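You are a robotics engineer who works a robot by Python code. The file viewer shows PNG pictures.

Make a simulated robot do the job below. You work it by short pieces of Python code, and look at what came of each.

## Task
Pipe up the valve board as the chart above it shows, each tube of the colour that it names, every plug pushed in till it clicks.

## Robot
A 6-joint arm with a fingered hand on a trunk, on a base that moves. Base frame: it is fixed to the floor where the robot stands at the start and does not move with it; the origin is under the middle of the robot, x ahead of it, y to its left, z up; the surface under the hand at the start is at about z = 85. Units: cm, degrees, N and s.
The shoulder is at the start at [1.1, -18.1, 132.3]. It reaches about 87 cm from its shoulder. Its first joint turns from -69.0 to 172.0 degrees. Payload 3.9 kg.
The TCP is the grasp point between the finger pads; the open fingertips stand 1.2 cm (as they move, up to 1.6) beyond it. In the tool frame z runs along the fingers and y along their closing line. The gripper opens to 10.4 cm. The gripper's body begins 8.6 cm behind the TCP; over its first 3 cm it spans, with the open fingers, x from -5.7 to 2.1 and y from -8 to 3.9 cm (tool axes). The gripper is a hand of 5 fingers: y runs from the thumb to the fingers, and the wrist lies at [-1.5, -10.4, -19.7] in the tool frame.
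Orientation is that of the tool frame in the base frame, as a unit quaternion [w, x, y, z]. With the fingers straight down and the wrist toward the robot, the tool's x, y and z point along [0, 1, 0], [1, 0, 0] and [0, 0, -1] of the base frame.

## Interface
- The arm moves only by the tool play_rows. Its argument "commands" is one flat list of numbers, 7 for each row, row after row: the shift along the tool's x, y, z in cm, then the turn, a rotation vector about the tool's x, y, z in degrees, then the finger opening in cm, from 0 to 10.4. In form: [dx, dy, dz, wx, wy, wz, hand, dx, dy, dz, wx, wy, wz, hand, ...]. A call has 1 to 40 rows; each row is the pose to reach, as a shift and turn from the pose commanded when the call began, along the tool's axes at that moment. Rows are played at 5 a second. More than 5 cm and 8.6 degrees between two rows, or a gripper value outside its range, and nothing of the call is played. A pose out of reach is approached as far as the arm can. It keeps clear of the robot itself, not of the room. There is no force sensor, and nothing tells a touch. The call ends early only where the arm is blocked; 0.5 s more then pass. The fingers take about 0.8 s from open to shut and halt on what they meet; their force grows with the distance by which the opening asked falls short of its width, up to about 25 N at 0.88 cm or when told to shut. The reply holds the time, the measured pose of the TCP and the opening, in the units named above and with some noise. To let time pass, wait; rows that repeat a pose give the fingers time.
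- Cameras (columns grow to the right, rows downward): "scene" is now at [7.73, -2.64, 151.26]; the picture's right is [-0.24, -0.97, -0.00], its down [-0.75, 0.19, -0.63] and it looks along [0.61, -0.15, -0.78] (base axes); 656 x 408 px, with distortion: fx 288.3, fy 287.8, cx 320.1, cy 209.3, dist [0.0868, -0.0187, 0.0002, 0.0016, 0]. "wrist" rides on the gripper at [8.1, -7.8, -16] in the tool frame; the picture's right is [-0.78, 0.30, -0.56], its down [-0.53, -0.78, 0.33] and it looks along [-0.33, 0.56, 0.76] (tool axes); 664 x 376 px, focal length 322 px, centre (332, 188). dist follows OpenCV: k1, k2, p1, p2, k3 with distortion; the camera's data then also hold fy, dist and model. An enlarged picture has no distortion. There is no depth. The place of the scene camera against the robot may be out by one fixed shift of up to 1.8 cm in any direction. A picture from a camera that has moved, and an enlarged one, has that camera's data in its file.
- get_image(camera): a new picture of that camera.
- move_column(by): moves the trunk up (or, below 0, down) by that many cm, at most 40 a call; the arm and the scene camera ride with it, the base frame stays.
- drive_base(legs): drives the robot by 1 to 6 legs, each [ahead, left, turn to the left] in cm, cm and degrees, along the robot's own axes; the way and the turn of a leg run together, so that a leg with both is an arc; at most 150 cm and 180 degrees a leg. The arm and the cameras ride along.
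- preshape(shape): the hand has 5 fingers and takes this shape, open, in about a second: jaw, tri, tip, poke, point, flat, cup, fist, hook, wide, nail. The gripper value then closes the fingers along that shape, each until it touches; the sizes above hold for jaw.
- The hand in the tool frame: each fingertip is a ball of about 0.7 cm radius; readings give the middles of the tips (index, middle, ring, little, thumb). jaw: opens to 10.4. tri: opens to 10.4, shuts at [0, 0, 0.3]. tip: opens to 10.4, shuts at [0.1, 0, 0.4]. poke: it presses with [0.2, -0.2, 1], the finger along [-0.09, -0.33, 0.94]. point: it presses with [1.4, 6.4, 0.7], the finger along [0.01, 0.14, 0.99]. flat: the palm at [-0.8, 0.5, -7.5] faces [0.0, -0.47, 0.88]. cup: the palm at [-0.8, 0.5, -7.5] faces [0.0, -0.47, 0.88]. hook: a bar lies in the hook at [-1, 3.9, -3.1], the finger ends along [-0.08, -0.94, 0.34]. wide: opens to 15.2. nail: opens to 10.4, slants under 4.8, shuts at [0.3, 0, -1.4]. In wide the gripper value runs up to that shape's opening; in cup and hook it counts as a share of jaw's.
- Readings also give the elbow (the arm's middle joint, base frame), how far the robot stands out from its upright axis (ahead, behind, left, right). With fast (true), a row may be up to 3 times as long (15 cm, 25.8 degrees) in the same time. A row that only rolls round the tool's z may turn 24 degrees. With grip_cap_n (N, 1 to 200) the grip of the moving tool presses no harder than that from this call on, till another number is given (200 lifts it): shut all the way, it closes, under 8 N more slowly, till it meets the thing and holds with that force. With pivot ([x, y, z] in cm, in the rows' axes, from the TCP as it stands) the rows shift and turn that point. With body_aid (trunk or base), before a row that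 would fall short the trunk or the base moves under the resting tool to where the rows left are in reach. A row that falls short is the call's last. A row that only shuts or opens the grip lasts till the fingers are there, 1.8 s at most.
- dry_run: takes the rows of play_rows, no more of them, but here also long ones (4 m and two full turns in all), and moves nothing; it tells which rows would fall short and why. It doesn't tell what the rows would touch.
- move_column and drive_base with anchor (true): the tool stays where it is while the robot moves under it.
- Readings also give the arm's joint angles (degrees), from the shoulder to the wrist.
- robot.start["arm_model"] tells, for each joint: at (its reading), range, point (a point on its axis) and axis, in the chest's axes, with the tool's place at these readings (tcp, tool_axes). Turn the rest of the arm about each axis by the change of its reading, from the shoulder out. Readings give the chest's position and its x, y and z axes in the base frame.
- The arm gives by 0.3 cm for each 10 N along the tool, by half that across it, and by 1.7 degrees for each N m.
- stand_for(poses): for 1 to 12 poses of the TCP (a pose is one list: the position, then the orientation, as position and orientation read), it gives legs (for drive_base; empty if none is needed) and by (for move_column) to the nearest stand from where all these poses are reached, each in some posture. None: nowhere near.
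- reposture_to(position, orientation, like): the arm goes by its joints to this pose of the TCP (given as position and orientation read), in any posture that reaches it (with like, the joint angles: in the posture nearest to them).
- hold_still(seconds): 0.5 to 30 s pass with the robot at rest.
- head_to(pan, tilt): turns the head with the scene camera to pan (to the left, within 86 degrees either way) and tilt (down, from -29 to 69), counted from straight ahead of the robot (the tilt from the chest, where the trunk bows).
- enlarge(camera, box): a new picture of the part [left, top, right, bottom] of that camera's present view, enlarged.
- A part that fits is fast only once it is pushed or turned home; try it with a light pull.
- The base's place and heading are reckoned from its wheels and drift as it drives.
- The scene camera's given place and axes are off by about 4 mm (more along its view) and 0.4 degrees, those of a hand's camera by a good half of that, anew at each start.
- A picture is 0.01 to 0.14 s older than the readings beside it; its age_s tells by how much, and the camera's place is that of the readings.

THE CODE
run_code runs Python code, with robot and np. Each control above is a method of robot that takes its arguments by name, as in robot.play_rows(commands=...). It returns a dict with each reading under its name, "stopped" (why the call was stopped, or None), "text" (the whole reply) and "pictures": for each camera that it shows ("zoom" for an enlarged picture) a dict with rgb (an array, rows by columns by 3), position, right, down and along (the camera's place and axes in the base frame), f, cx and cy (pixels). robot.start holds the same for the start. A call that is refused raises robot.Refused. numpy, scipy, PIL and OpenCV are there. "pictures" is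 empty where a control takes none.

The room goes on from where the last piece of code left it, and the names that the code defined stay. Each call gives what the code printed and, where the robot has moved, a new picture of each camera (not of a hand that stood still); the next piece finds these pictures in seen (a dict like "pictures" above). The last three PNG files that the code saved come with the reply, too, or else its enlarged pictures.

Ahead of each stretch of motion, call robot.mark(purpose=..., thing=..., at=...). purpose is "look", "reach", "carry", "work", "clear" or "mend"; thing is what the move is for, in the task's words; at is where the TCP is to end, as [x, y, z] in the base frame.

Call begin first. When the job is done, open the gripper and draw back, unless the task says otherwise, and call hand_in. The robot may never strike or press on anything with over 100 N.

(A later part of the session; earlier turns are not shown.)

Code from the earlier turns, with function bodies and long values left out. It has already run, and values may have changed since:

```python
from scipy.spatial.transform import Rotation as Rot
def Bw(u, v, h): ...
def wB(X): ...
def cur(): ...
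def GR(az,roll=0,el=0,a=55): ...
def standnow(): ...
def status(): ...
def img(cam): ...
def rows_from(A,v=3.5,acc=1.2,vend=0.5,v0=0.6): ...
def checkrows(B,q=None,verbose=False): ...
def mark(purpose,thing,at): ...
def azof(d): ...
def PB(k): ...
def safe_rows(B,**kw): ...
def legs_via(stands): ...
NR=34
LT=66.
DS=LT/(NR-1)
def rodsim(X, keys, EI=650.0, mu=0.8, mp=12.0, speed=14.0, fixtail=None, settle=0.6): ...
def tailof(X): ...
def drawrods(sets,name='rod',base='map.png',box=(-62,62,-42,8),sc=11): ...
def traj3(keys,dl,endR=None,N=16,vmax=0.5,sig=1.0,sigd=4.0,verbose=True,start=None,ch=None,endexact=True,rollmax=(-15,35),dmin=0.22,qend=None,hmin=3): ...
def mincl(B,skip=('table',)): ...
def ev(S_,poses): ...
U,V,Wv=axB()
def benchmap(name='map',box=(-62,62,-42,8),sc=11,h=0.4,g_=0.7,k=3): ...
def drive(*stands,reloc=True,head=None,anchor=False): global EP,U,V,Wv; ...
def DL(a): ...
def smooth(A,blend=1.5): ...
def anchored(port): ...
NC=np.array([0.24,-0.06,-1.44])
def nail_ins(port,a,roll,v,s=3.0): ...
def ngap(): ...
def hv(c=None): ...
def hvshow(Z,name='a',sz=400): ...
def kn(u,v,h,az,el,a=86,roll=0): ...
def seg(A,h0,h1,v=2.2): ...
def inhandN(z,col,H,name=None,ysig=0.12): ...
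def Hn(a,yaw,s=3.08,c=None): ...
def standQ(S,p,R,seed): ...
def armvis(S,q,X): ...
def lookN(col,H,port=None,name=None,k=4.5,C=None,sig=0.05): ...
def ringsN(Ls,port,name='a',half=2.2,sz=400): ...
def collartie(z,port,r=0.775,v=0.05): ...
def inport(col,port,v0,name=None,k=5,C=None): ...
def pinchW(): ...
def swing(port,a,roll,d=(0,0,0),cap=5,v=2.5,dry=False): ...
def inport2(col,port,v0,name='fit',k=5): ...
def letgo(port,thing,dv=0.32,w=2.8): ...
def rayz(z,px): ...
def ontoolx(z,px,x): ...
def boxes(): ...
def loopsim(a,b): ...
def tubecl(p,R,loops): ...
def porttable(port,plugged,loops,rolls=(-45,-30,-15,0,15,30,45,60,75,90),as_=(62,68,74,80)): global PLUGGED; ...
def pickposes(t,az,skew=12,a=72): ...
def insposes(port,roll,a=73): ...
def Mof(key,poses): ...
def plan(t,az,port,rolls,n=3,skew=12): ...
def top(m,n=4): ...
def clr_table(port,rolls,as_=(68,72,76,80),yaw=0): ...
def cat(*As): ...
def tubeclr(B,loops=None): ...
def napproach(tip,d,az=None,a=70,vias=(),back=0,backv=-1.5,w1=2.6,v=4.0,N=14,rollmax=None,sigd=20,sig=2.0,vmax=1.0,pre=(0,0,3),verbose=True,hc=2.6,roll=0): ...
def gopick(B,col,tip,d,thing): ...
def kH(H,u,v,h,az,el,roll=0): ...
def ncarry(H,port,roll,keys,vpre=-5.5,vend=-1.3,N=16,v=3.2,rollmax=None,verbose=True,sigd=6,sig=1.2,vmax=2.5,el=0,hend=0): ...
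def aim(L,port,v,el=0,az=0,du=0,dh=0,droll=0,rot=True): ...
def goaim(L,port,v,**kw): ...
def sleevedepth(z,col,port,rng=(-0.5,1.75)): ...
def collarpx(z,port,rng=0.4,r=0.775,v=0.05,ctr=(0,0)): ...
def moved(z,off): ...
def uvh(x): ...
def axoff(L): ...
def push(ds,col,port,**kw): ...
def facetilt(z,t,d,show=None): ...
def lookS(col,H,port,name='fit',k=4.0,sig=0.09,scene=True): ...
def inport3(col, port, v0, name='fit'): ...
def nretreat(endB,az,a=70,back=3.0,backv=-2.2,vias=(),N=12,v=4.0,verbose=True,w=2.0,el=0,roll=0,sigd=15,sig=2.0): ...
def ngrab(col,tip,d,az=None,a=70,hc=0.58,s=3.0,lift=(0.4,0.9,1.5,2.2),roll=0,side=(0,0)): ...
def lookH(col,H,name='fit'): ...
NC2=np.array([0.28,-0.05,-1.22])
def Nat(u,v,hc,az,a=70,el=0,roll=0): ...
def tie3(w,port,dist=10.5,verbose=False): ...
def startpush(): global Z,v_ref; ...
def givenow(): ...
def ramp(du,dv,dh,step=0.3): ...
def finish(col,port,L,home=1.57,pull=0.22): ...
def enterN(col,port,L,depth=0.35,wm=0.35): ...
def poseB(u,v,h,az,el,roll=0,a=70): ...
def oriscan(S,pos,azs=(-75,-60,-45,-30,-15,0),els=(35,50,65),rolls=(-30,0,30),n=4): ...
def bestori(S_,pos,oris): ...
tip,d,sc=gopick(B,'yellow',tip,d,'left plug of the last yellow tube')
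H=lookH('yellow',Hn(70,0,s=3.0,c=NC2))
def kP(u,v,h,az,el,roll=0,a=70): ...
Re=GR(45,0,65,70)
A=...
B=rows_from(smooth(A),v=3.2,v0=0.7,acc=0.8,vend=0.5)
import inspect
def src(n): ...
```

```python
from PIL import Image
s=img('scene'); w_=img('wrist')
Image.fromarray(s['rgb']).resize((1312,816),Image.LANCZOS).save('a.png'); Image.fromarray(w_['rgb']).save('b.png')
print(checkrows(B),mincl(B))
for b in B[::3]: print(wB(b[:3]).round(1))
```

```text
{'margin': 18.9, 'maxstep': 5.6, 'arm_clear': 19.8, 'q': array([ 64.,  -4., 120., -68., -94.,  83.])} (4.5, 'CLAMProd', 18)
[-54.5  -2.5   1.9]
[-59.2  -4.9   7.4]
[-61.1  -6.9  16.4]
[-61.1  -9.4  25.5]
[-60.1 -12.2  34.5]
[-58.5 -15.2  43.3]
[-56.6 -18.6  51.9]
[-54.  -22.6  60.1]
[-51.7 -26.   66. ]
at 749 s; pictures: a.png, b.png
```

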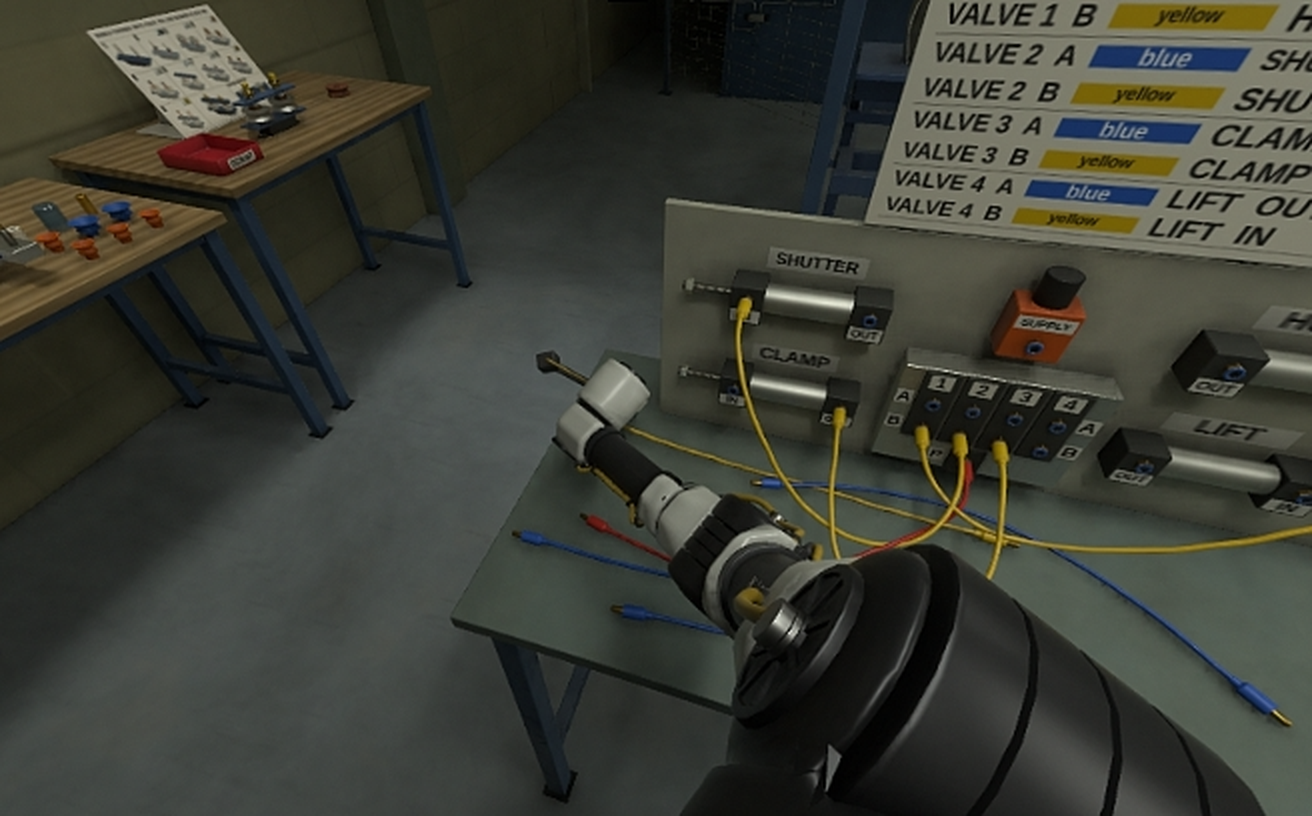

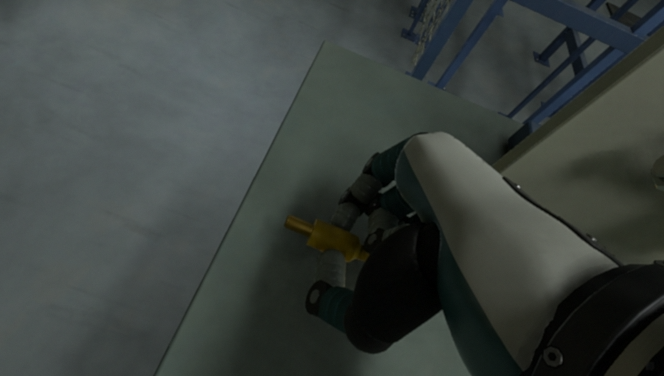

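```python
mark('carry','yellow tube for VALVE 4 B',B[-1,:3]); r=safe_rows(B,grip_cap_n=18); print(r.get('stopped')); status()
s=img('scene'); w_=img('wrist')
Image.fromarray(s['rgb']).resize((1312,816),Image.LANCZOS).save('a.png')
```

```text
27 rows; err uvh [ 0.21 -0.1   0.23] ang 0.24 w 0.93 tcp [-50.74 -27.06  67.86]
None
t 755.1 tcp B [-50.74 -27.06  67.86] q [ 64.8  -4.2 120.  -68.2 -94.4  81.7] w 0.93 stand [-24.08 -75.17  71.89 134.93]
at 756 s; pictures: scene, wrist, a.png
```

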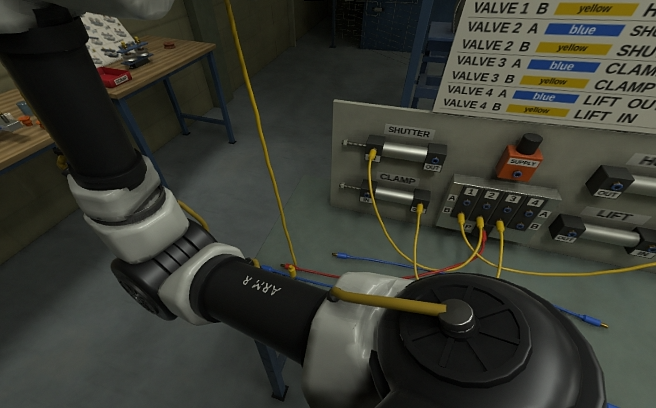

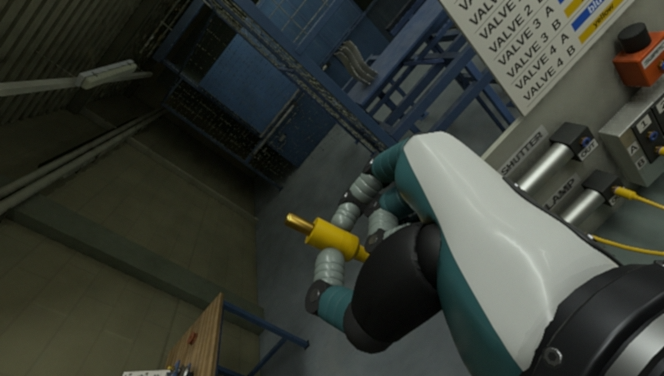

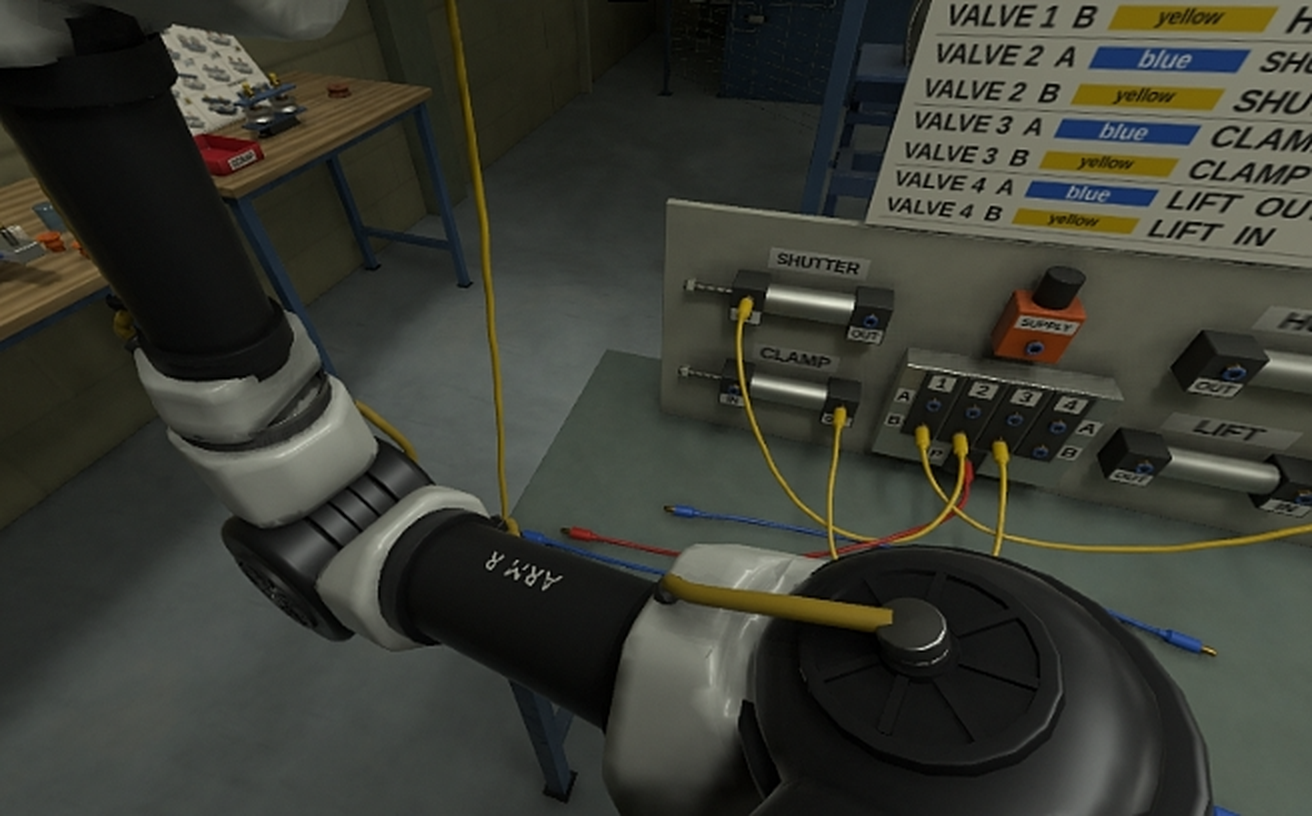

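```python
print(H)
H=lookH('yellow',H); print(H, pinchW()[0].round(1), wB(pinchW()[0]))
z=robot.enlarge(camera='scene',box=[200,220,330,300])['pictures']['zoom']; Image.fromarray(z['rgb']).save('a.png')
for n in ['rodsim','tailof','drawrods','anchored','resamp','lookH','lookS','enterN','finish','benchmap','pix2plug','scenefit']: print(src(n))
```

```text
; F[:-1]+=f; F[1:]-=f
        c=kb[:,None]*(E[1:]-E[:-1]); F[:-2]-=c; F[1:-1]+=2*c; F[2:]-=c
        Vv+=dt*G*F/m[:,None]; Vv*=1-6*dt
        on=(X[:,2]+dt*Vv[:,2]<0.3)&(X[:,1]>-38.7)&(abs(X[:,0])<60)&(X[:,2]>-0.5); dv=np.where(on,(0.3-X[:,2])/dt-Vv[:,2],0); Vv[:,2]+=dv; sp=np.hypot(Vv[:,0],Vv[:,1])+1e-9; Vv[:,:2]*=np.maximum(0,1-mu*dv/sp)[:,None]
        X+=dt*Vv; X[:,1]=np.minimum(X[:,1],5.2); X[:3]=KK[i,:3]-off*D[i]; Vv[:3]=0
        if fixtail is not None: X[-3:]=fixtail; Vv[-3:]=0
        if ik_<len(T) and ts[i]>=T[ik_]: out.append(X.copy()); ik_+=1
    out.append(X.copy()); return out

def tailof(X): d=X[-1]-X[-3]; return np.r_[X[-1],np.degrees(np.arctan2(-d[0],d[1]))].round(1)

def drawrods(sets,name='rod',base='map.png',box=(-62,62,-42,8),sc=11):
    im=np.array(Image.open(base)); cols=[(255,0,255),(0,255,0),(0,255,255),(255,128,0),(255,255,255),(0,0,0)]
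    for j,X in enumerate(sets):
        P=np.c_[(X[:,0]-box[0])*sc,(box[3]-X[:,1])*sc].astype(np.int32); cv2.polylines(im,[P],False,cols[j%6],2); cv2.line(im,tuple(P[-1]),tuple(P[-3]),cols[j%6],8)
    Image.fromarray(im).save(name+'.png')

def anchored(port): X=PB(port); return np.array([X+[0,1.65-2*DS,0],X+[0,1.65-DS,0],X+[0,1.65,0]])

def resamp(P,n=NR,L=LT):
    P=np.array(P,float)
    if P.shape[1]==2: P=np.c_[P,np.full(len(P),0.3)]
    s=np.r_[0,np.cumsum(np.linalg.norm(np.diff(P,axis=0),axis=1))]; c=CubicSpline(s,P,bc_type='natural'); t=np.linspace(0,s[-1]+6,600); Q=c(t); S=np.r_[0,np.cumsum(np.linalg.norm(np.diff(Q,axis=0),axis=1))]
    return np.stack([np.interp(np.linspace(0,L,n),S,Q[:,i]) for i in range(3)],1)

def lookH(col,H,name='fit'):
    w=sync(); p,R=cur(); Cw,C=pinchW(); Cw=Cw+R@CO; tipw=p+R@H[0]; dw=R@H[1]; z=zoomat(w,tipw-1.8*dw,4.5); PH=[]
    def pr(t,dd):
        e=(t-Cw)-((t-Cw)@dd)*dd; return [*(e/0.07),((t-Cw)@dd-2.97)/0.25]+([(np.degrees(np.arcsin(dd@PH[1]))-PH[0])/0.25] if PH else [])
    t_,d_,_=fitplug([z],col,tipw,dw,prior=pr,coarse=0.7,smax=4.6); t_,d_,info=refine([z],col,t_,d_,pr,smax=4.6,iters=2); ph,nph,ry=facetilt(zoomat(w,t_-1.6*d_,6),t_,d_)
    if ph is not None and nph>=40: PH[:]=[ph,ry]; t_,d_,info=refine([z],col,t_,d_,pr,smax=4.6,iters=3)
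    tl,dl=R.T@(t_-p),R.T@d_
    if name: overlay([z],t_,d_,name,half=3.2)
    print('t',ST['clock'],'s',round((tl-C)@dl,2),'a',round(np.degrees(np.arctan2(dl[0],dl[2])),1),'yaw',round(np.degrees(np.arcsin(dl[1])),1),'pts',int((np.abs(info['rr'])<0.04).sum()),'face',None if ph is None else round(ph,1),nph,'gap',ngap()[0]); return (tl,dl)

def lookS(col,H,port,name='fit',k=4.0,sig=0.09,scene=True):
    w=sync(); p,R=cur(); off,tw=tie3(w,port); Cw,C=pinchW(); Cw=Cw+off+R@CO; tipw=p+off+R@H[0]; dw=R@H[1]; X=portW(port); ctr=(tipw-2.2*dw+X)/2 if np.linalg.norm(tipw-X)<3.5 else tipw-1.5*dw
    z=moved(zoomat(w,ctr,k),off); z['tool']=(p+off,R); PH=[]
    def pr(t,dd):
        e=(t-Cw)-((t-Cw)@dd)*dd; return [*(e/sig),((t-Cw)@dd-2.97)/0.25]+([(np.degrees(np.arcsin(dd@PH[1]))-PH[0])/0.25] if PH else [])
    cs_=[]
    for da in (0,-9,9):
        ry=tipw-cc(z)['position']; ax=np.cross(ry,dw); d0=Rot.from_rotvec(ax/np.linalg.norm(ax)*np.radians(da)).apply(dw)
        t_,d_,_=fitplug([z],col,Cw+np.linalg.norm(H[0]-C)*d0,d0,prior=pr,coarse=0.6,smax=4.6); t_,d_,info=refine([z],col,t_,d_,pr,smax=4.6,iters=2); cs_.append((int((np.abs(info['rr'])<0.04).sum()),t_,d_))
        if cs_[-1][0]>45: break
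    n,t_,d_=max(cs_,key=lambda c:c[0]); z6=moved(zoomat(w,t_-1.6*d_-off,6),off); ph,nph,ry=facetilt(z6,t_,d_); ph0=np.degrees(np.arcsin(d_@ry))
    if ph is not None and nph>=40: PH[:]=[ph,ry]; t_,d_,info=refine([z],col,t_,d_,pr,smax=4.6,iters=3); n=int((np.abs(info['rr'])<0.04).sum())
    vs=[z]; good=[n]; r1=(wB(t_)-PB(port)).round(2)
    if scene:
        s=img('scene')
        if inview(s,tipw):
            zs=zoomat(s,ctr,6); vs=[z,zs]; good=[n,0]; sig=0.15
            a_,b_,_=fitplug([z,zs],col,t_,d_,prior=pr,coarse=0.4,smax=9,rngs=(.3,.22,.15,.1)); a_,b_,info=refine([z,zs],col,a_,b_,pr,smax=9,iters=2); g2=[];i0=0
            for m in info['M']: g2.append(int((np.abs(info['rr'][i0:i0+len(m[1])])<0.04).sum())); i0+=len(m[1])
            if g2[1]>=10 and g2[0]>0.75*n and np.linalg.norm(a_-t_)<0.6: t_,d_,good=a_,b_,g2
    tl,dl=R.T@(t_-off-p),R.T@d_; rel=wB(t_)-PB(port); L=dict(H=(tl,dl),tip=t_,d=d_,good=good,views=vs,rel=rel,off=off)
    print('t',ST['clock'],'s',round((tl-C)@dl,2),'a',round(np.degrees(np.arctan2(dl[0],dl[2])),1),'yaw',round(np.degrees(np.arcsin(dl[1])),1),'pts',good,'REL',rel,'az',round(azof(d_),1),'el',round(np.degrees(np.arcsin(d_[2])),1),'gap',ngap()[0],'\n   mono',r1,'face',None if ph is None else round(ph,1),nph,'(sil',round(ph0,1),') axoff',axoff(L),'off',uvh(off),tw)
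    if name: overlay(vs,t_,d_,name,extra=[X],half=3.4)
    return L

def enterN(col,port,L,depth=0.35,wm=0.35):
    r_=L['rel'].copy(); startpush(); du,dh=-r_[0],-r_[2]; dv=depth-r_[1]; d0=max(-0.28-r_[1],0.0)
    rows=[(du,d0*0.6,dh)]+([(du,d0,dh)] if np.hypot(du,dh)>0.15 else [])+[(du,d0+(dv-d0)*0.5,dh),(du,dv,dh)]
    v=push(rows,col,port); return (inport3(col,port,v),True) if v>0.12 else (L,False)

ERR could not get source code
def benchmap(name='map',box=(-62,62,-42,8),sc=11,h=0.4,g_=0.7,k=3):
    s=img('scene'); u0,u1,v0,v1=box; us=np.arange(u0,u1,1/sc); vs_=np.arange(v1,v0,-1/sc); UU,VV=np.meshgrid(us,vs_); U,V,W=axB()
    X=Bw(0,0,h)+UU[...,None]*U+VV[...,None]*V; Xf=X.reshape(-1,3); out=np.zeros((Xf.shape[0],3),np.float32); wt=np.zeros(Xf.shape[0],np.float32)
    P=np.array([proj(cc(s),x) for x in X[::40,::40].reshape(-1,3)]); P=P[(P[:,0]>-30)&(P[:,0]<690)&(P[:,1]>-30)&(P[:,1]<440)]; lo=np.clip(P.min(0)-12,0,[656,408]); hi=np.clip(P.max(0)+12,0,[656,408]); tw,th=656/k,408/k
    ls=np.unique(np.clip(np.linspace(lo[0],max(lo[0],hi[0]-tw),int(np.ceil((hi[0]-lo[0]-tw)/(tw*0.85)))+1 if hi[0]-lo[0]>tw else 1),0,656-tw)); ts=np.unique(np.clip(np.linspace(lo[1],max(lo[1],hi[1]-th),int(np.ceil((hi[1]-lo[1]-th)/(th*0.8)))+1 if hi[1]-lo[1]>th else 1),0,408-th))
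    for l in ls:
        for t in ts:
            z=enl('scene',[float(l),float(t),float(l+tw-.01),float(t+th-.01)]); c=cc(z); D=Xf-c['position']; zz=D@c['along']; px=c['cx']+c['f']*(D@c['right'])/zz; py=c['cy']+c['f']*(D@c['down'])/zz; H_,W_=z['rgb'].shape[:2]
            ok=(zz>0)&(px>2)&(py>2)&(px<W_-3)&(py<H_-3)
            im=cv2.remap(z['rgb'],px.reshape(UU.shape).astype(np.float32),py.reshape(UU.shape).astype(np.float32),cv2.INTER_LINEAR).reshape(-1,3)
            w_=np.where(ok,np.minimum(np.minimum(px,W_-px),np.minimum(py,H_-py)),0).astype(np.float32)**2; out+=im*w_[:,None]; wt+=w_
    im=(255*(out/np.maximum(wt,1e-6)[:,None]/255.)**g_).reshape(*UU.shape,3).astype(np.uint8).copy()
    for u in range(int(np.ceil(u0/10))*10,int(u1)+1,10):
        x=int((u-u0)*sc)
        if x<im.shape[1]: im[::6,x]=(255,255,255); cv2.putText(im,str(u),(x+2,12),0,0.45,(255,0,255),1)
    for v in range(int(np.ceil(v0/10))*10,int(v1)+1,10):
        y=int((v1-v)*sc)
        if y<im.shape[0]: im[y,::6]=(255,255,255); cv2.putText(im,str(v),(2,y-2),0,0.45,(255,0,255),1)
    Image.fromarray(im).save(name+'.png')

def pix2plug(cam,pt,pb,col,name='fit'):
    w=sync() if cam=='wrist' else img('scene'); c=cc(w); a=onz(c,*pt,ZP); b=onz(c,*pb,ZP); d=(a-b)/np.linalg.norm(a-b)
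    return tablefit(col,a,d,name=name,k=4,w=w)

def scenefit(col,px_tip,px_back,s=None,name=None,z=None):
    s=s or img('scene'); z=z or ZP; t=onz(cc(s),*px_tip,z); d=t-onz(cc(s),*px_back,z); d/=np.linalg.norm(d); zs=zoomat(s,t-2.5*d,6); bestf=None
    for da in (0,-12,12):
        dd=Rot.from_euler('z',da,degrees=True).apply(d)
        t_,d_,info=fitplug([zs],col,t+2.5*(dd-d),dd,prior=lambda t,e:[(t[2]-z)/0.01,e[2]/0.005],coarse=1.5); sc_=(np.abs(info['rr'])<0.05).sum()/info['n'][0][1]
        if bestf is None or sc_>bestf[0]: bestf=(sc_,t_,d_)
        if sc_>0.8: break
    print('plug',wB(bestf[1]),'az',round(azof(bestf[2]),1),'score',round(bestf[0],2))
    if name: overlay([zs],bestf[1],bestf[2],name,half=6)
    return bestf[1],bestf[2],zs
at 760 s; pictures: fit.png, a.png
```

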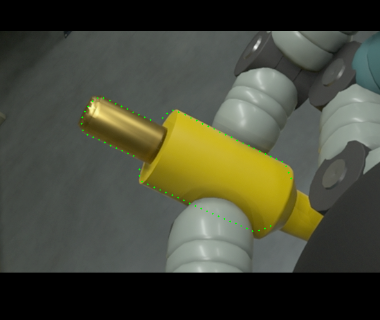

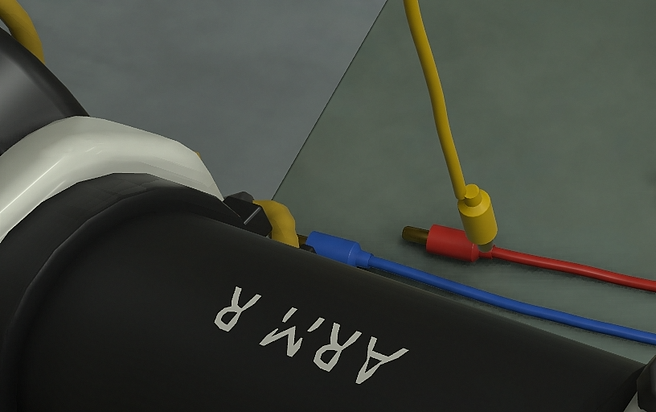

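```python
H=lookH('yellow',H); print(H, wB(pinchW()[0]), 'LT',LT,NR,DS)
print({k:PB(k).round(1).tolist() for k in ['4B','4A','3A','2A','1A','LIFT_IN','LIFT_OUT','HOOD_OUT','HOOD_IN','SHUT_OUT','CLAMP_IN','SUP']})
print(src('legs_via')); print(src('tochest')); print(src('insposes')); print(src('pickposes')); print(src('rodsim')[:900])
```

```text
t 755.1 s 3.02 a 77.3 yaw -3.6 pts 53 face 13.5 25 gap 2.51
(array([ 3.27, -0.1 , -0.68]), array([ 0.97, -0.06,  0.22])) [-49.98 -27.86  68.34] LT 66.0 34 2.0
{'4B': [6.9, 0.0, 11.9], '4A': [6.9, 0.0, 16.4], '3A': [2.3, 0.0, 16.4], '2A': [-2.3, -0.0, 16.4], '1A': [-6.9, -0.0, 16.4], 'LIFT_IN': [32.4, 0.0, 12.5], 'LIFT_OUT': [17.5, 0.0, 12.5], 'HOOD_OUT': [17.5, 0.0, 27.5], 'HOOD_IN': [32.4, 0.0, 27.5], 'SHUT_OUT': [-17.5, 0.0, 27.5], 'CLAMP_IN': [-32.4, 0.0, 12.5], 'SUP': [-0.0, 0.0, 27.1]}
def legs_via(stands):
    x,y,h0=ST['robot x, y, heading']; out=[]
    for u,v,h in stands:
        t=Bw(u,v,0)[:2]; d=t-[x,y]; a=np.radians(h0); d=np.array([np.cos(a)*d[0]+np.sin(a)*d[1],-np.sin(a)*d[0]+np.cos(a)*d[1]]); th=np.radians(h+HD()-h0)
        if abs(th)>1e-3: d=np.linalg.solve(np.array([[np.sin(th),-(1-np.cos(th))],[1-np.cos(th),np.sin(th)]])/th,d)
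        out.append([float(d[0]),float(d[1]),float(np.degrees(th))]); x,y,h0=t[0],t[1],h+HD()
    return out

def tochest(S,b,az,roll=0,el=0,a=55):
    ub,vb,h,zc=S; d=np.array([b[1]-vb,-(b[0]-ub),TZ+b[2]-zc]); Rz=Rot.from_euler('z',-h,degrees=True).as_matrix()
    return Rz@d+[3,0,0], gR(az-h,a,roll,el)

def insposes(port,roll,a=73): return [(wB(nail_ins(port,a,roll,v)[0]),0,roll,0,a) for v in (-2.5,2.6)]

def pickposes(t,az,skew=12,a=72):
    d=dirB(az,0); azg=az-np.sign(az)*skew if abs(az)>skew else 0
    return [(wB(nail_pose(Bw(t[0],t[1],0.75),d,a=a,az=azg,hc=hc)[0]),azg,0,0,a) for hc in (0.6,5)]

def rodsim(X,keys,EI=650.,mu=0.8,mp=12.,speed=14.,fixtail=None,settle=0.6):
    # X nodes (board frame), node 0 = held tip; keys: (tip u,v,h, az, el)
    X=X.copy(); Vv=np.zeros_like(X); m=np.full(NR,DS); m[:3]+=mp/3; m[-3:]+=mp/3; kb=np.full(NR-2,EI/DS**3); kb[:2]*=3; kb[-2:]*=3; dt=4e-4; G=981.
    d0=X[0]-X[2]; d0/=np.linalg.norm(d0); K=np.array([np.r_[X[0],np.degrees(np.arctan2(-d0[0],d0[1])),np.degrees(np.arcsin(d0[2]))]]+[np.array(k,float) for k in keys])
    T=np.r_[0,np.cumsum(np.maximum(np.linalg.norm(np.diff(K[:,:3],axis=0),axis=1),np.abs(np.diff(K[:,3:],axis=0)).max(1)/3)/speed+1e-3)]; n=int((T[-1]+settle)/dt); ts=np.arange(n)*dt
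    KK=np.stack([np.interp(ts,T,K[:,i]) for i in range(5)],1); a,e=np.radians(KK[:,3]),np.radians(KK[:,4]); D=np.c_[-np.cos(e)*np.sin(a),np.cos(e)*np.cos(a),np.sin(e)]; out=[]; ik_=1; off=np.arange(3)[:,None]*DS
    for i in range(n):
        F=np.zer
at 764 s; pictures: fit.png
```

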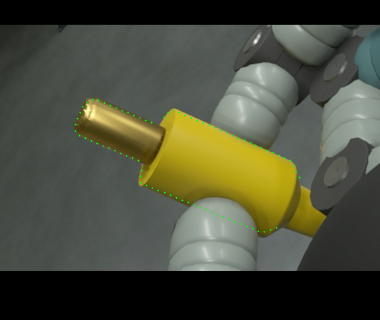

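```python
clr_table('4B',(20,26,32,38,44),as_=(72,76,80,84))
Ss=[(u,v,h,z) for u in (-24,-18,-12,-6,0) for v in (-74,-70,-66,-62) for h in (0,12,24,36) for z in (135,)]
ps=insposes('4B',32,a=77)+[poseB(48,-27,68,-35,65,-25,77),poseB(33,-25,49,-15,55,-20,77),poseB(17,-21,31,0,35,15,77)]
M,Q=ev(Ss,ps); m=M.min(0)
for i in np.argsort(-m)[:10]: print(Ss[i],M[:,i].round(0))
i=Ss.index((-6,-70,12,135)); print(M[:,i].round(0),Q[:,i].round(0))
```

```text
4B 72 [(20, 0.0, 'supply', 'cam'), (26, 0.6, 'port3B', 1), (32, 1.0, 'port3A', 1), (38, 1.0, 'port3A', 1), (44, 0.4, 'HOOD', 'cam')]
4B 76 [(20, 0.0, 'supply', 'cam'), (26, 0.1, 'board', 'cam'), (32, 0.1, 'board', 'cam'), (38, 0.1, 'board', 'cam'), (44, 0.0, 'HOOD', 'cam')]
4B 80 [(20, -0.3, 'supply', 10), (26, 0.0, 'board', 'cam'), (32, 0.0, 'board', 'cam'), (38, 0.0, 'board', 'cam'), (44, 0.0, 'board', 'cam')]
4B 84 [(20, -0.9, 'supply', 10), (26, 0.0, 'board', 'cam'), (32, 0.0, 'board', 'cam'), (38, 0.0, 'board', 'cam'), (44, 0.0, 'board', 'cam')]
(-18, -66, 0, 135) [21. 24. 26. 13. 10.]
(-12, -66, 0, 135) [18. 18. 22. 17.  7.]
(-6, -70, 12, 135) [20. 25. 12.  7. 11.]
(-12, -62, 0, 135) [15. 18. 16. 11.  3.]
(-6, -66, 12, 135) [14. 22.  5.  1.  5.]
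(0, -70, 12, 135) [18. 20. 12. 15. -1.]
(-18, -62, 0, 135) [15. 23. 20. -1. -1.]
(-6, -66, 0, 135) [11. 13. 19. 14. -2.]
(0, -66, 12, 135) [16. 18.  7. 14. -5.]
(-24, -66, 0, 135) [ 23.  19.  34.   1. -50.]
[20. 25. 12.  7. 11.] [[  41.    2.   64.   -6.  -95.  107.]
 [  54.    2.   39.   -6.  -83.  108.]
 [  56.   46.   93.  -58. -103.  106.]
 [  26.   26.  123.  -57. -108.  104.]
 [  13.    4.  132.  -28. -103.   99.]]
at 764 s; pictures: none, as the robot has not moved
```

```python
def drivepath(stands,pt,n=6):
    S0=np.array(standnow()[:3],float); a=np.radians(S0[2]); d=np.array(pt[:2])-S0[:2]; loc=np.array([-np.sin(a)*d[0]+np.cos(a)*d[1],-np.cos(a)*d[0]-np.sin(a)*d[1]]); P=S0.copy(); out=[]
    for l in legs_via(stands):
        for s in np.linspace(0,1,n+1)[1:]:
            th=np.radians(l[2])*s; dd=np.array(l[:2])*s
            if abs(th)>1e-4: dd=(np.array([[np.sin(th),-(1-np.cos(th))],[1-np.cos(th),np.sin(th)]])/th)@dd
            a=np.radians(P[2]); F=np.array([-np.sin(a),np.cos(a)]); Lf=np.array([-np.cos(a),-np.sin(a)]); b=P[:2]+dd[0]*F+dd[1]*Lf; a2=a+th; F=np.array([-np.sin(a2),np.cos(a2)]); Lf=np.array([-np.cos(a2),-np.sin(a2)])
            out.append(np.r_[b,np.degrees(a2),b+loc[0]*F+loc[1]*Lf])
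        P=out[-1][:3].copy()
    return np.array(out).round(1)
print(drivepath([(-16,-66,0)],wB(pinchW()[0])))
print(drivepath([(-12,-69,4)],wB(pinchW()[0])))
Ss=[(-16,-66,0,135),(-12,-69,4,135),(-16,-68,0,135),(-16,-68,4,135),(-16,-68,0,130)]
M,Q=ev(Ss,ps); print(M.T.round(0))
```

```text
[[-23.6 -73.   59.9 -39.2 -21.4]
 [-22.8 -71.   47.9 -27.2 -17.3]
 [-21.5 -69.3  35.9 -14.7 -15.8]
 [-19.9 -67.8  24.   -2.2 -16.9]
 [-18.1 -66.7  12.    9.9 -20.6]
 [-16.  -66.    0.   20.9 -26.7]]
[[-22.7 -73.2  60.6 -38.8 -21.7]
 [-21.  -71.5  49.3 -26.7 -17.9]
 [-19.  -70.2  37.9 -14.1 -16.5]
 [-16.8 -69.4  26.6  -1.4 -17.7]
 [-14.4 -68.9  15.3  10.8 -21.3]
 [-12.  -69.    4.   22.1 -27.2]]
[[21. 22. 24. 14. 11.]
 [22. 15. 22. 14. 14.]
 [22.  9. 27. 17. 15.]
 [22. 23. 24. 10. 11.]
 [16. 22. 30. 15.  7.]]
at 764 s; pictures: none, as the robot has not moved
```

```python
st=[(-20,-76,34),(-12,-69,4)]
print(drivepath(st,wB(pinchW()[0]),4))
mark('carry','yellow tube for VALVE 4 B',Bw(22,-27,68)); drive(*st,head=(-5,44)); status(); benchmap()
```

```text
[[-23.  -75.1  62.4 -40.8 -24.2]
 [-22.  -75.2  52.9 -31.1 -22.1]
 [-21.  -75.5  43.5 -21.2 -21.6]
 [-20.  -76.   34.  -11.4 -22.8]
 [-18.4 -73.9  26.5  -2.9 -22.2]
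 [-16.5 -72.   19.    5.6 -22.8]
 [-14.3 -70.3  11.5  14.  -24.4]
 [-12.  -69.    4.   22.1 -27.2]]
shift [-0.06  0.49] 0.28 n 9 res 0.02
stand [-12.22 -69.     4.41 134.86]
t 769.9 tcp B [ 22.67 -26.06  67.88] q [ 64.8  -4.  120.  -68.1 -94.4  81.8] w 0.99 stand [-12.22 -69.     4.41 134.86]
at 774 s; pictures: scene, wrist, map.png
```

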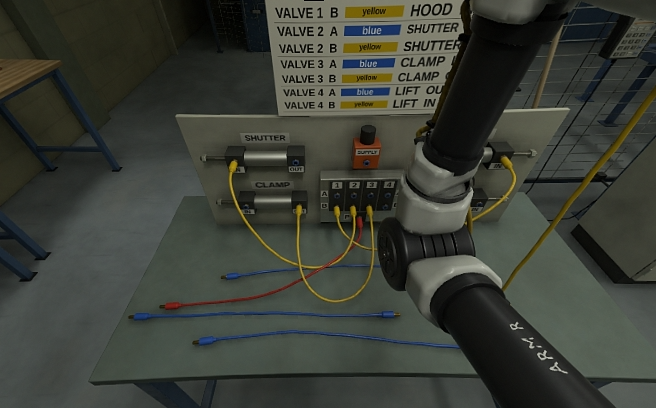

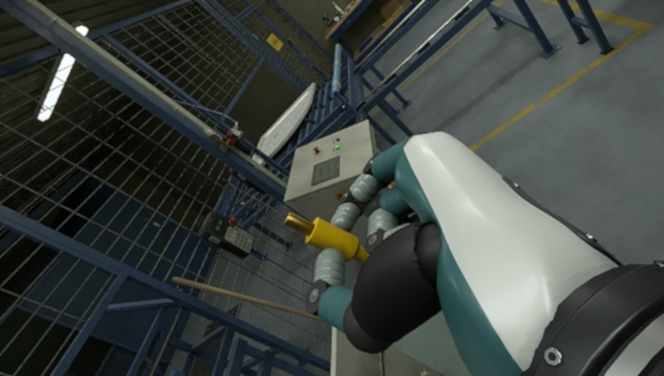

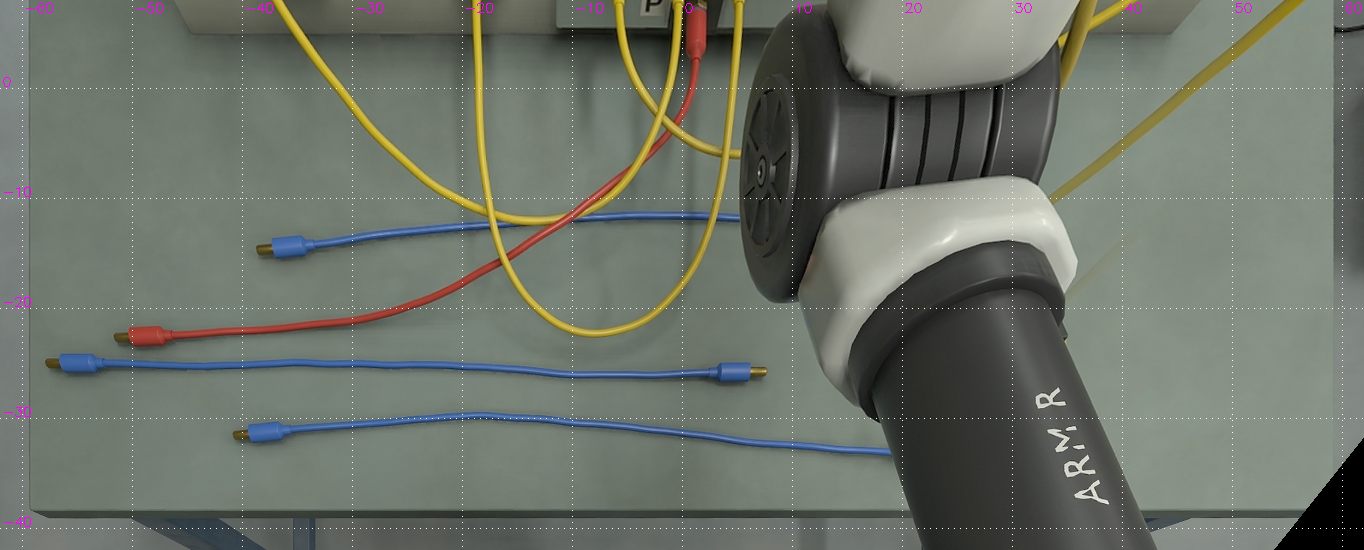

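```python
H=lookH('yellow',H); p,R=cur(); tp=wB(p+R@H[0]); d=R@H[1]; print(tp,azof(d),np.degrees(np.arcsin(d[2])))
dB=np.array([d@U,d@V,d[2]])
X0=np.array([tp-dB*DS*i for i in range(4)]); X0=np.vstack([X0]+[X0[-1]+[0,0,-DS*i] for i in range(1,NR-3)])
def tipkey(u,v,h,az,el): 
    a,e=np.radians(az),np.radians(el); return (*(np.array([u,v,h])+3*np.array([-np.cos(e)*np.sin(a),np.cos(e)*np.cos(a),np.sin(e)])),az,el)
X0=rodsim(X0,[(*tp,azof(d),np.degrees(np.arcsin(d[2])))],settle=1.0)[-1]; print(X0[-1])
sets=[]
for ks in ([(48,-27,68,-35,65),(33,-25,49,-15,55),(17,-21,31,0,35)],[(46,-25,67,-30,65),(33,-23,49,-15,55),(17,-19,31,0,35)],[(42,-24,66,-30,65),(30,-22,48,-15,55),(16,-18,30,0,35)]):
    o=rodsim(X0,[tipkey(*k) for k in ks]+[(6.9,-5.5,12.5,0,0),(6.9,1.6,11.9,0,0)]); print([tailof(x) for x in o]); sets.append(o[-1])
drawrods(sets)
```

```text
t 769.9 s 3.04 a 77.2 yaw -2.9 pts 56 face 10.5 73 gap 2.51
[ 22.4  -26.34  71.21] -13.62132058182181 71.61283336253814
[ 21.84 -28.65   3.8 ]
[array([ 42. , -28.6,   3.7,  90.8]), array([ 46.4, -28.6,   0.3, -93.2]), array([ 46.4, -28.6,   0.3, -93.2]), array([ 46.4, -28.6,   0.3, -93.2]), array([ 46.4, -28.6,   0.3, -93.2]), array([ 46.4, -28.6,   0.3, -93.2])]
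[array([ 40.2, -27.1,   2.7,  95.3]), array([ 42.7, -27.3,   0.3, 137.6]), array([  46.9,  -27.7,    0.3, -154.2]), array([  46.9,  -27.7,    0.3, -154.2]), array([  46.9,  -27.7,    0.3, -154. ]), array([  46.9,  -27.7,    0.3, -153.8])]
[array([ 36.3, -26.4,   1.7,  99.3]), array([ 37.9, -26.3,   0.3, 112.5]), array([ 41.7, -29. ,   0.3, 177.4]), array([ 41.7, -29. ,   0.3, 177.4]), array([ 41.7, -29. ,   0.3, 177.8]), array([ 41.7, -29. ,   0.3, 178.1])]
at 778 s; pictures: fit.png, rod.png
```

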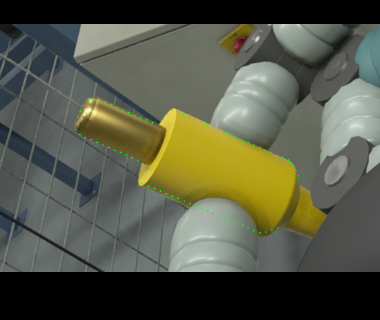

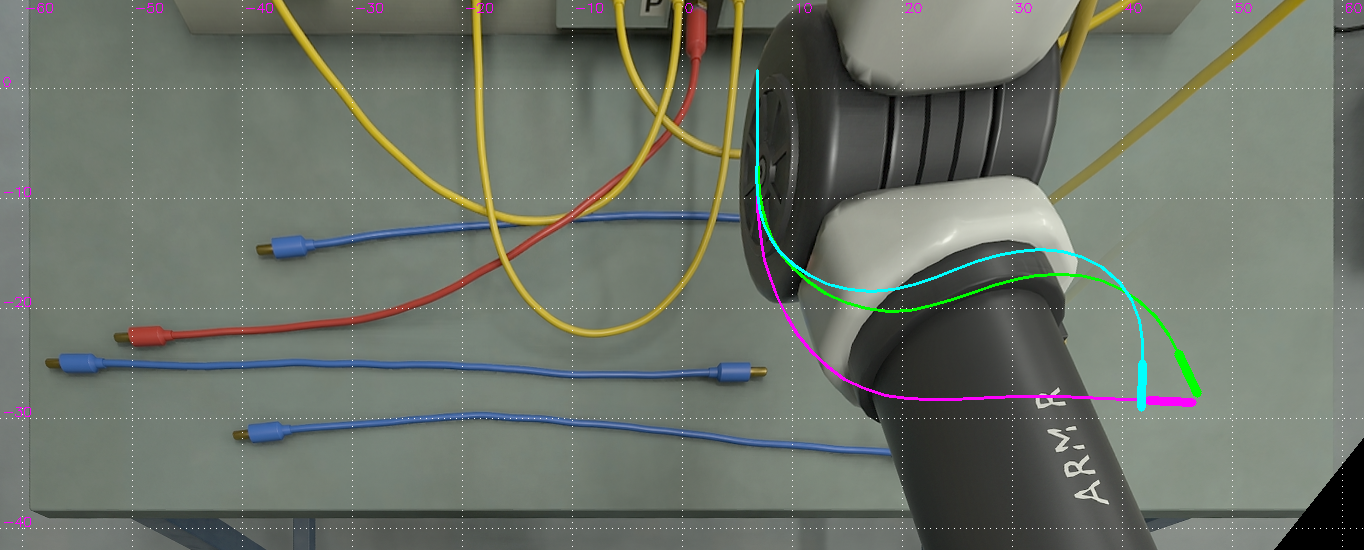

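```python
sets=[]
for ks in ([(48,-26,70,-35,68),(43,-25.5,65,-28,64),(31,-25,49,-15,55),(17,-21,31,0,35)],
           [(44,-17,70,-35,68),(40,-21,64,-28,64),(30,-29,50,-15,55),(15,-28,32,0,35),(8,-17,18,0,10)],
           [(46,-18,70,-35,68),(41,-22,64,-28,64),(29,-30,50,-15,55),(14,-30,33,0,35),(8,-19,19,0,12)],
           [(42,-16,70,-35,68),(39,-21,64,-28,64),(31,-32,50,-15,55),(16,-32,32,0,35),(8,-19,18,0,10)]):
    o=rodsim(X0,[tipkey(*k) for k in ks]+[(6.9,-5.5,12.5,0,0),(6.9,1.6,11.9,0,0)]); print([tailof(x).tolist() for x in o[1:]]); sets.append(o[-1])
drawrods(sets)
```

```text
[[46.3, -27.3, 0.8, -81.8], [45.8, -27.3, 0.3, -86.4], [45.8, -27.3, 0.3, -86.4], [45.8, -27.3, 0.3, -86.4], [45.8, -27.3, 0.3, -86.4], [45.8, -27.3, 0.3, -86.4]]
[[42.4, -19.2, 0.3, -40.9], [42.4, -19.2, 0.3, -45.3], [42.4, -19.2, 0.3, -45.3], [42.4, -19.2, 0.3, -45.3], [42.4, -19.2, 0.3, -45.3], [42.4, -19.2, 0.3, -45.3], [42.4, -19.2, 0.3, -45.2]]
[[44.1, -20.4, 0.3, -48.9], [44.1, -20.4, 0.3, -51.4], [44.1, -20.4, 0.3, -51.4], [44.1, -20.4, 0.3, -51.4], [44.1, -20.4, 0.3, -51.4], [44.1, -20.4, 0.3, -51.4], [44.1, -20.4, 0.3, -51.4]]
[[40.6, -18.5, 0.3, -28.3], [40.6, -18.5, 0.3, -32.2], [40.6, -18.5, 0.3, -32.2], [40.6, -18.5, 0.3, -32.2], [40.6, -18.5, 0.3, -32.2], [40.6, -18.5, 0.3, -31.8], [40.6, -18.5, 0.3, -31.6]]
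at 778 s; pictures: rod.png
```

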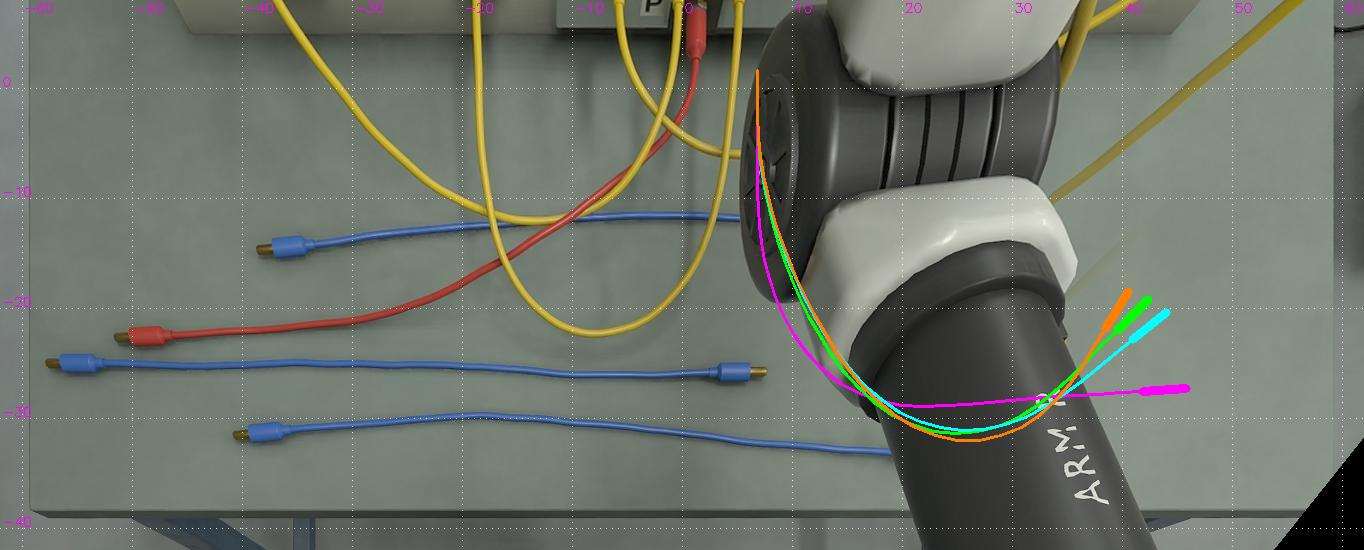

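```python
p,R=cur(); print('roll now',np.degrees(np.arcsin(-R[2,1])))
ks=[(44,-17,70,-35,70,-25),(40,-21,64,-30,66,-22),(30,-29,50,-18,55,-15),(16,-27,32,0,33,12),(8.5,-16,18,0,10,28)]
keys=[kH(H,*tipkey(*k[:5]),k[5]) for k in ks]
B,A=ncarry(H,'4B',32,keys,vpre=-6,vend=-1.0,hend=0.6,N=20,rollmax=(-40,38),vmax=3.5)
for b in B[::3]:
    Rb=Rot.from_quat(b[3:7]).as_matrix(); print(wB(b[:3]+Rb@H[0]).round(1),end=' ')
```

```text
roll now 0.04605554252734221
[ 23. -26.  68.] az -14 el 72 roll 0 [ 65.  -3. 120. -67. -95.  82.] det -0.67
[ 32. -21.  69.] az -19 el 70 roll -2 [ 65.  16. 103. -59. -94.  97.] det -0.99
[ 41. -19.  69.] az -24 el 69 roll -2 [ 65.  27.  90. -52. -90. 108.] det -1.12
[ 42. -20.  65.] az -25 el 67 roll -4 [ 59.  29.  92. -54. -93. 111.] det -1.07
[ 36. -23.  57.] az -22 el 61 roll -9 [  45.   25.  106.  -62. -100.  106.] det -0.87
[ 30. -27.  49.] az -18 el 54 roll -11 [  33.   15.  120.  -67. -103.   98.] det -0.63
[ 25. -27.  41.] az -14 el 43 roll -8 [  25.    2.  127.  -65. -101.   91.] det -0.51
[ 18. -26.  33.] az -8 el 32 roll 0 [  19.   -9.  128.  -58. -101.   86.] det -0.52
[ 13. -22.  25.] az -3 el 22 roll 8 [  18.  -11.  120.  -45. -103.   87.] det -0.7
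[  9. -16.  18.] az 1 el 12 roll 18 [  24.   -7.  101.  -29. -103.   94.] det -1.14
[ 6. -9. 11.] az 0 el 0 roll 32 [  37.   -1.   72.   -8. -101.  103.] det -1.49
35 {'margin': 11.8, 'maxstep': 9.8, 'arm_clear': 23.7, 'q': array([ 48.,  -1.,  52.,  -7., -91., 104.])} (1.1, 'port3B', 1) tubes 2.1
[ 23.3 -25.7  71.4] [ 30.5 -22.1  72.3] [ 39.6 -19.1  72.2] [ 39.6 -20.7  65.1] [ 34.2 -24.2  58.1] [ 28.9 -26.5  50.7] [ 23.5 -25.5  42.8] [ 18.  -23.5  35. ] [ 13.  -19.4  27.5] [  9.2 -13.5  20.1] [ 7.  -6.8 13.3] [ 6.9 -1.6 12. ]
at 778 s; pictures: none, as the robot has not moved
```

```python
def simB(B,H,X0,**kw):
    ks=[]
    for b in B[1::2]:
        Rb=Rot.from_quat(b[3:7]).as_matrix(); d=Rb@H[1]; ks.append((*wB(b[:3]+Rb@H[0]),azof(d),np.degrees(np.arcsin(d[2]))))
    return rodsim(X0,ks,**kw)
ks=[(44,-15,70,-30,70,-10),(41,-20,64,-28,66,-12),(31,-30,50,-18,55,-15),(17,-29,33,0,33,5),(8.5,-17,18,0,10,25)]
keys=[kH(H,*tipkey(*k[:5]),k[5]) for k in ks]
B,A=ncarry(H,'4B',32,keys,vpre=-6,vend=-1.0,hend=0.6,N=24,rollmax=(-40,38),vmax=3.5,sig=0.8,sigd=8,verbose=False)
sets=[simB(B,H,X0,speed=sp,mu=mu)[-1] for sp,mu in ((14,.8),(16,.5))]; print([tailof(x) for x in sets]); drawrods(sets)
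for b in B[::3]:
    Rb=Rot.from_quat(b[3:7]).as_matrix(); print(wB(b[:3]+Rb@H[0]).round(1),end=' ')
```

```text
37 {'margin': 11.4, 'maxstep': 10.2, 'arm_clear': 23.7, 'q': array([ 48.,  -1.,  52.,  -7., -91., 104.])} (1.1, 'port3B', 1) tubes 2.1
[array([ 40.4, -18.7,   0.3, -30.9]), array([ 40.2, -18.8,   0.3, -28.8])]
[ 23.3 -25.7  71.3] [ 30.2 -21.6  72. ] [ 38.6 -17.1  72.5] [ 41.7 -18.1  67.3] [ 37.  -22.7  60.6] [ 32.1 -26.9  53.9] [ 26.6 -27.6  46.4] [ 21.  -26.4  38.8] [ 15.8 -23.3  31.1] [ 11.2 -18.2  24. ] [  8.  -11.8  17.1] [ 6.9 -4.6 12.3] [ 6.9 -1.  11.9]
at 778 s; pictures: rod.png
```

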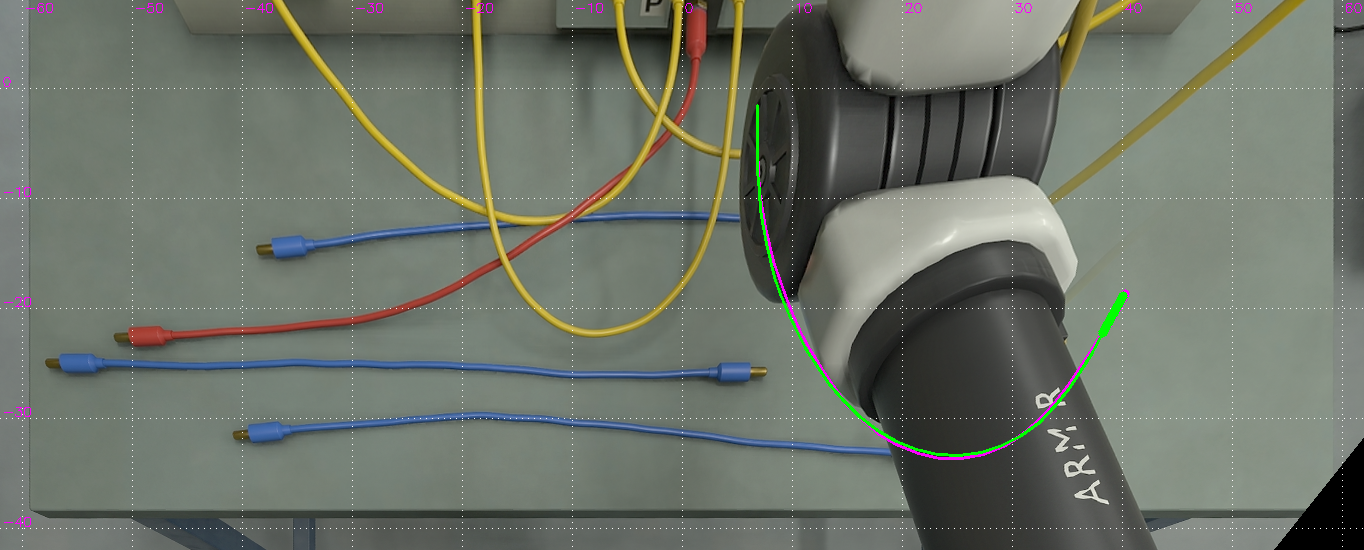

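```python
mark('carry','yellow tube plug to VALVE 4 B',B[-1,:3]); r=safe_rows(B,grip_cap_n=18); print(r.get('stopped'))
L=lookS('yellow',H,'4B'); benchmap()
```

```text
Traceback (most recent call last):
  File "code365", line 2, in <module>
    mark('carry','yellow tube plug to VALVE 4 B',B[-1,:3]); r=safe_rows(B,grip_cap_n=18); print(r.get('stopped'))
                                                              ~~~~~~~~~^^^^^^^^^^^^^^^^^
  File "code72", line 6, in safe_rows
    if 'would fall short' in t: raise RuntimeError(t[:400])
                                ^^^^^^^^^^^^^^^^^^^^^^^^^^^
RuntimeError: would fall short: row 23, 24, 25, 26, 27, 28, 29, 30, 31, 32, 33, 34 (row 23: the arm would meet the robot's body; short by 1.3 cm and 3.0 degrees; another posture of the arm reaches the last pose; with body_aid the robot looks for a place from which the rows are in reach)
fingertips at the last pose, as now bent (base frame): [[70.7, -27.3, 96.5], [68.9, -28.6, 100.8], [67.2, -28.9, 101.1], [66.0
at 778 s; pictures: scene, wrist
```

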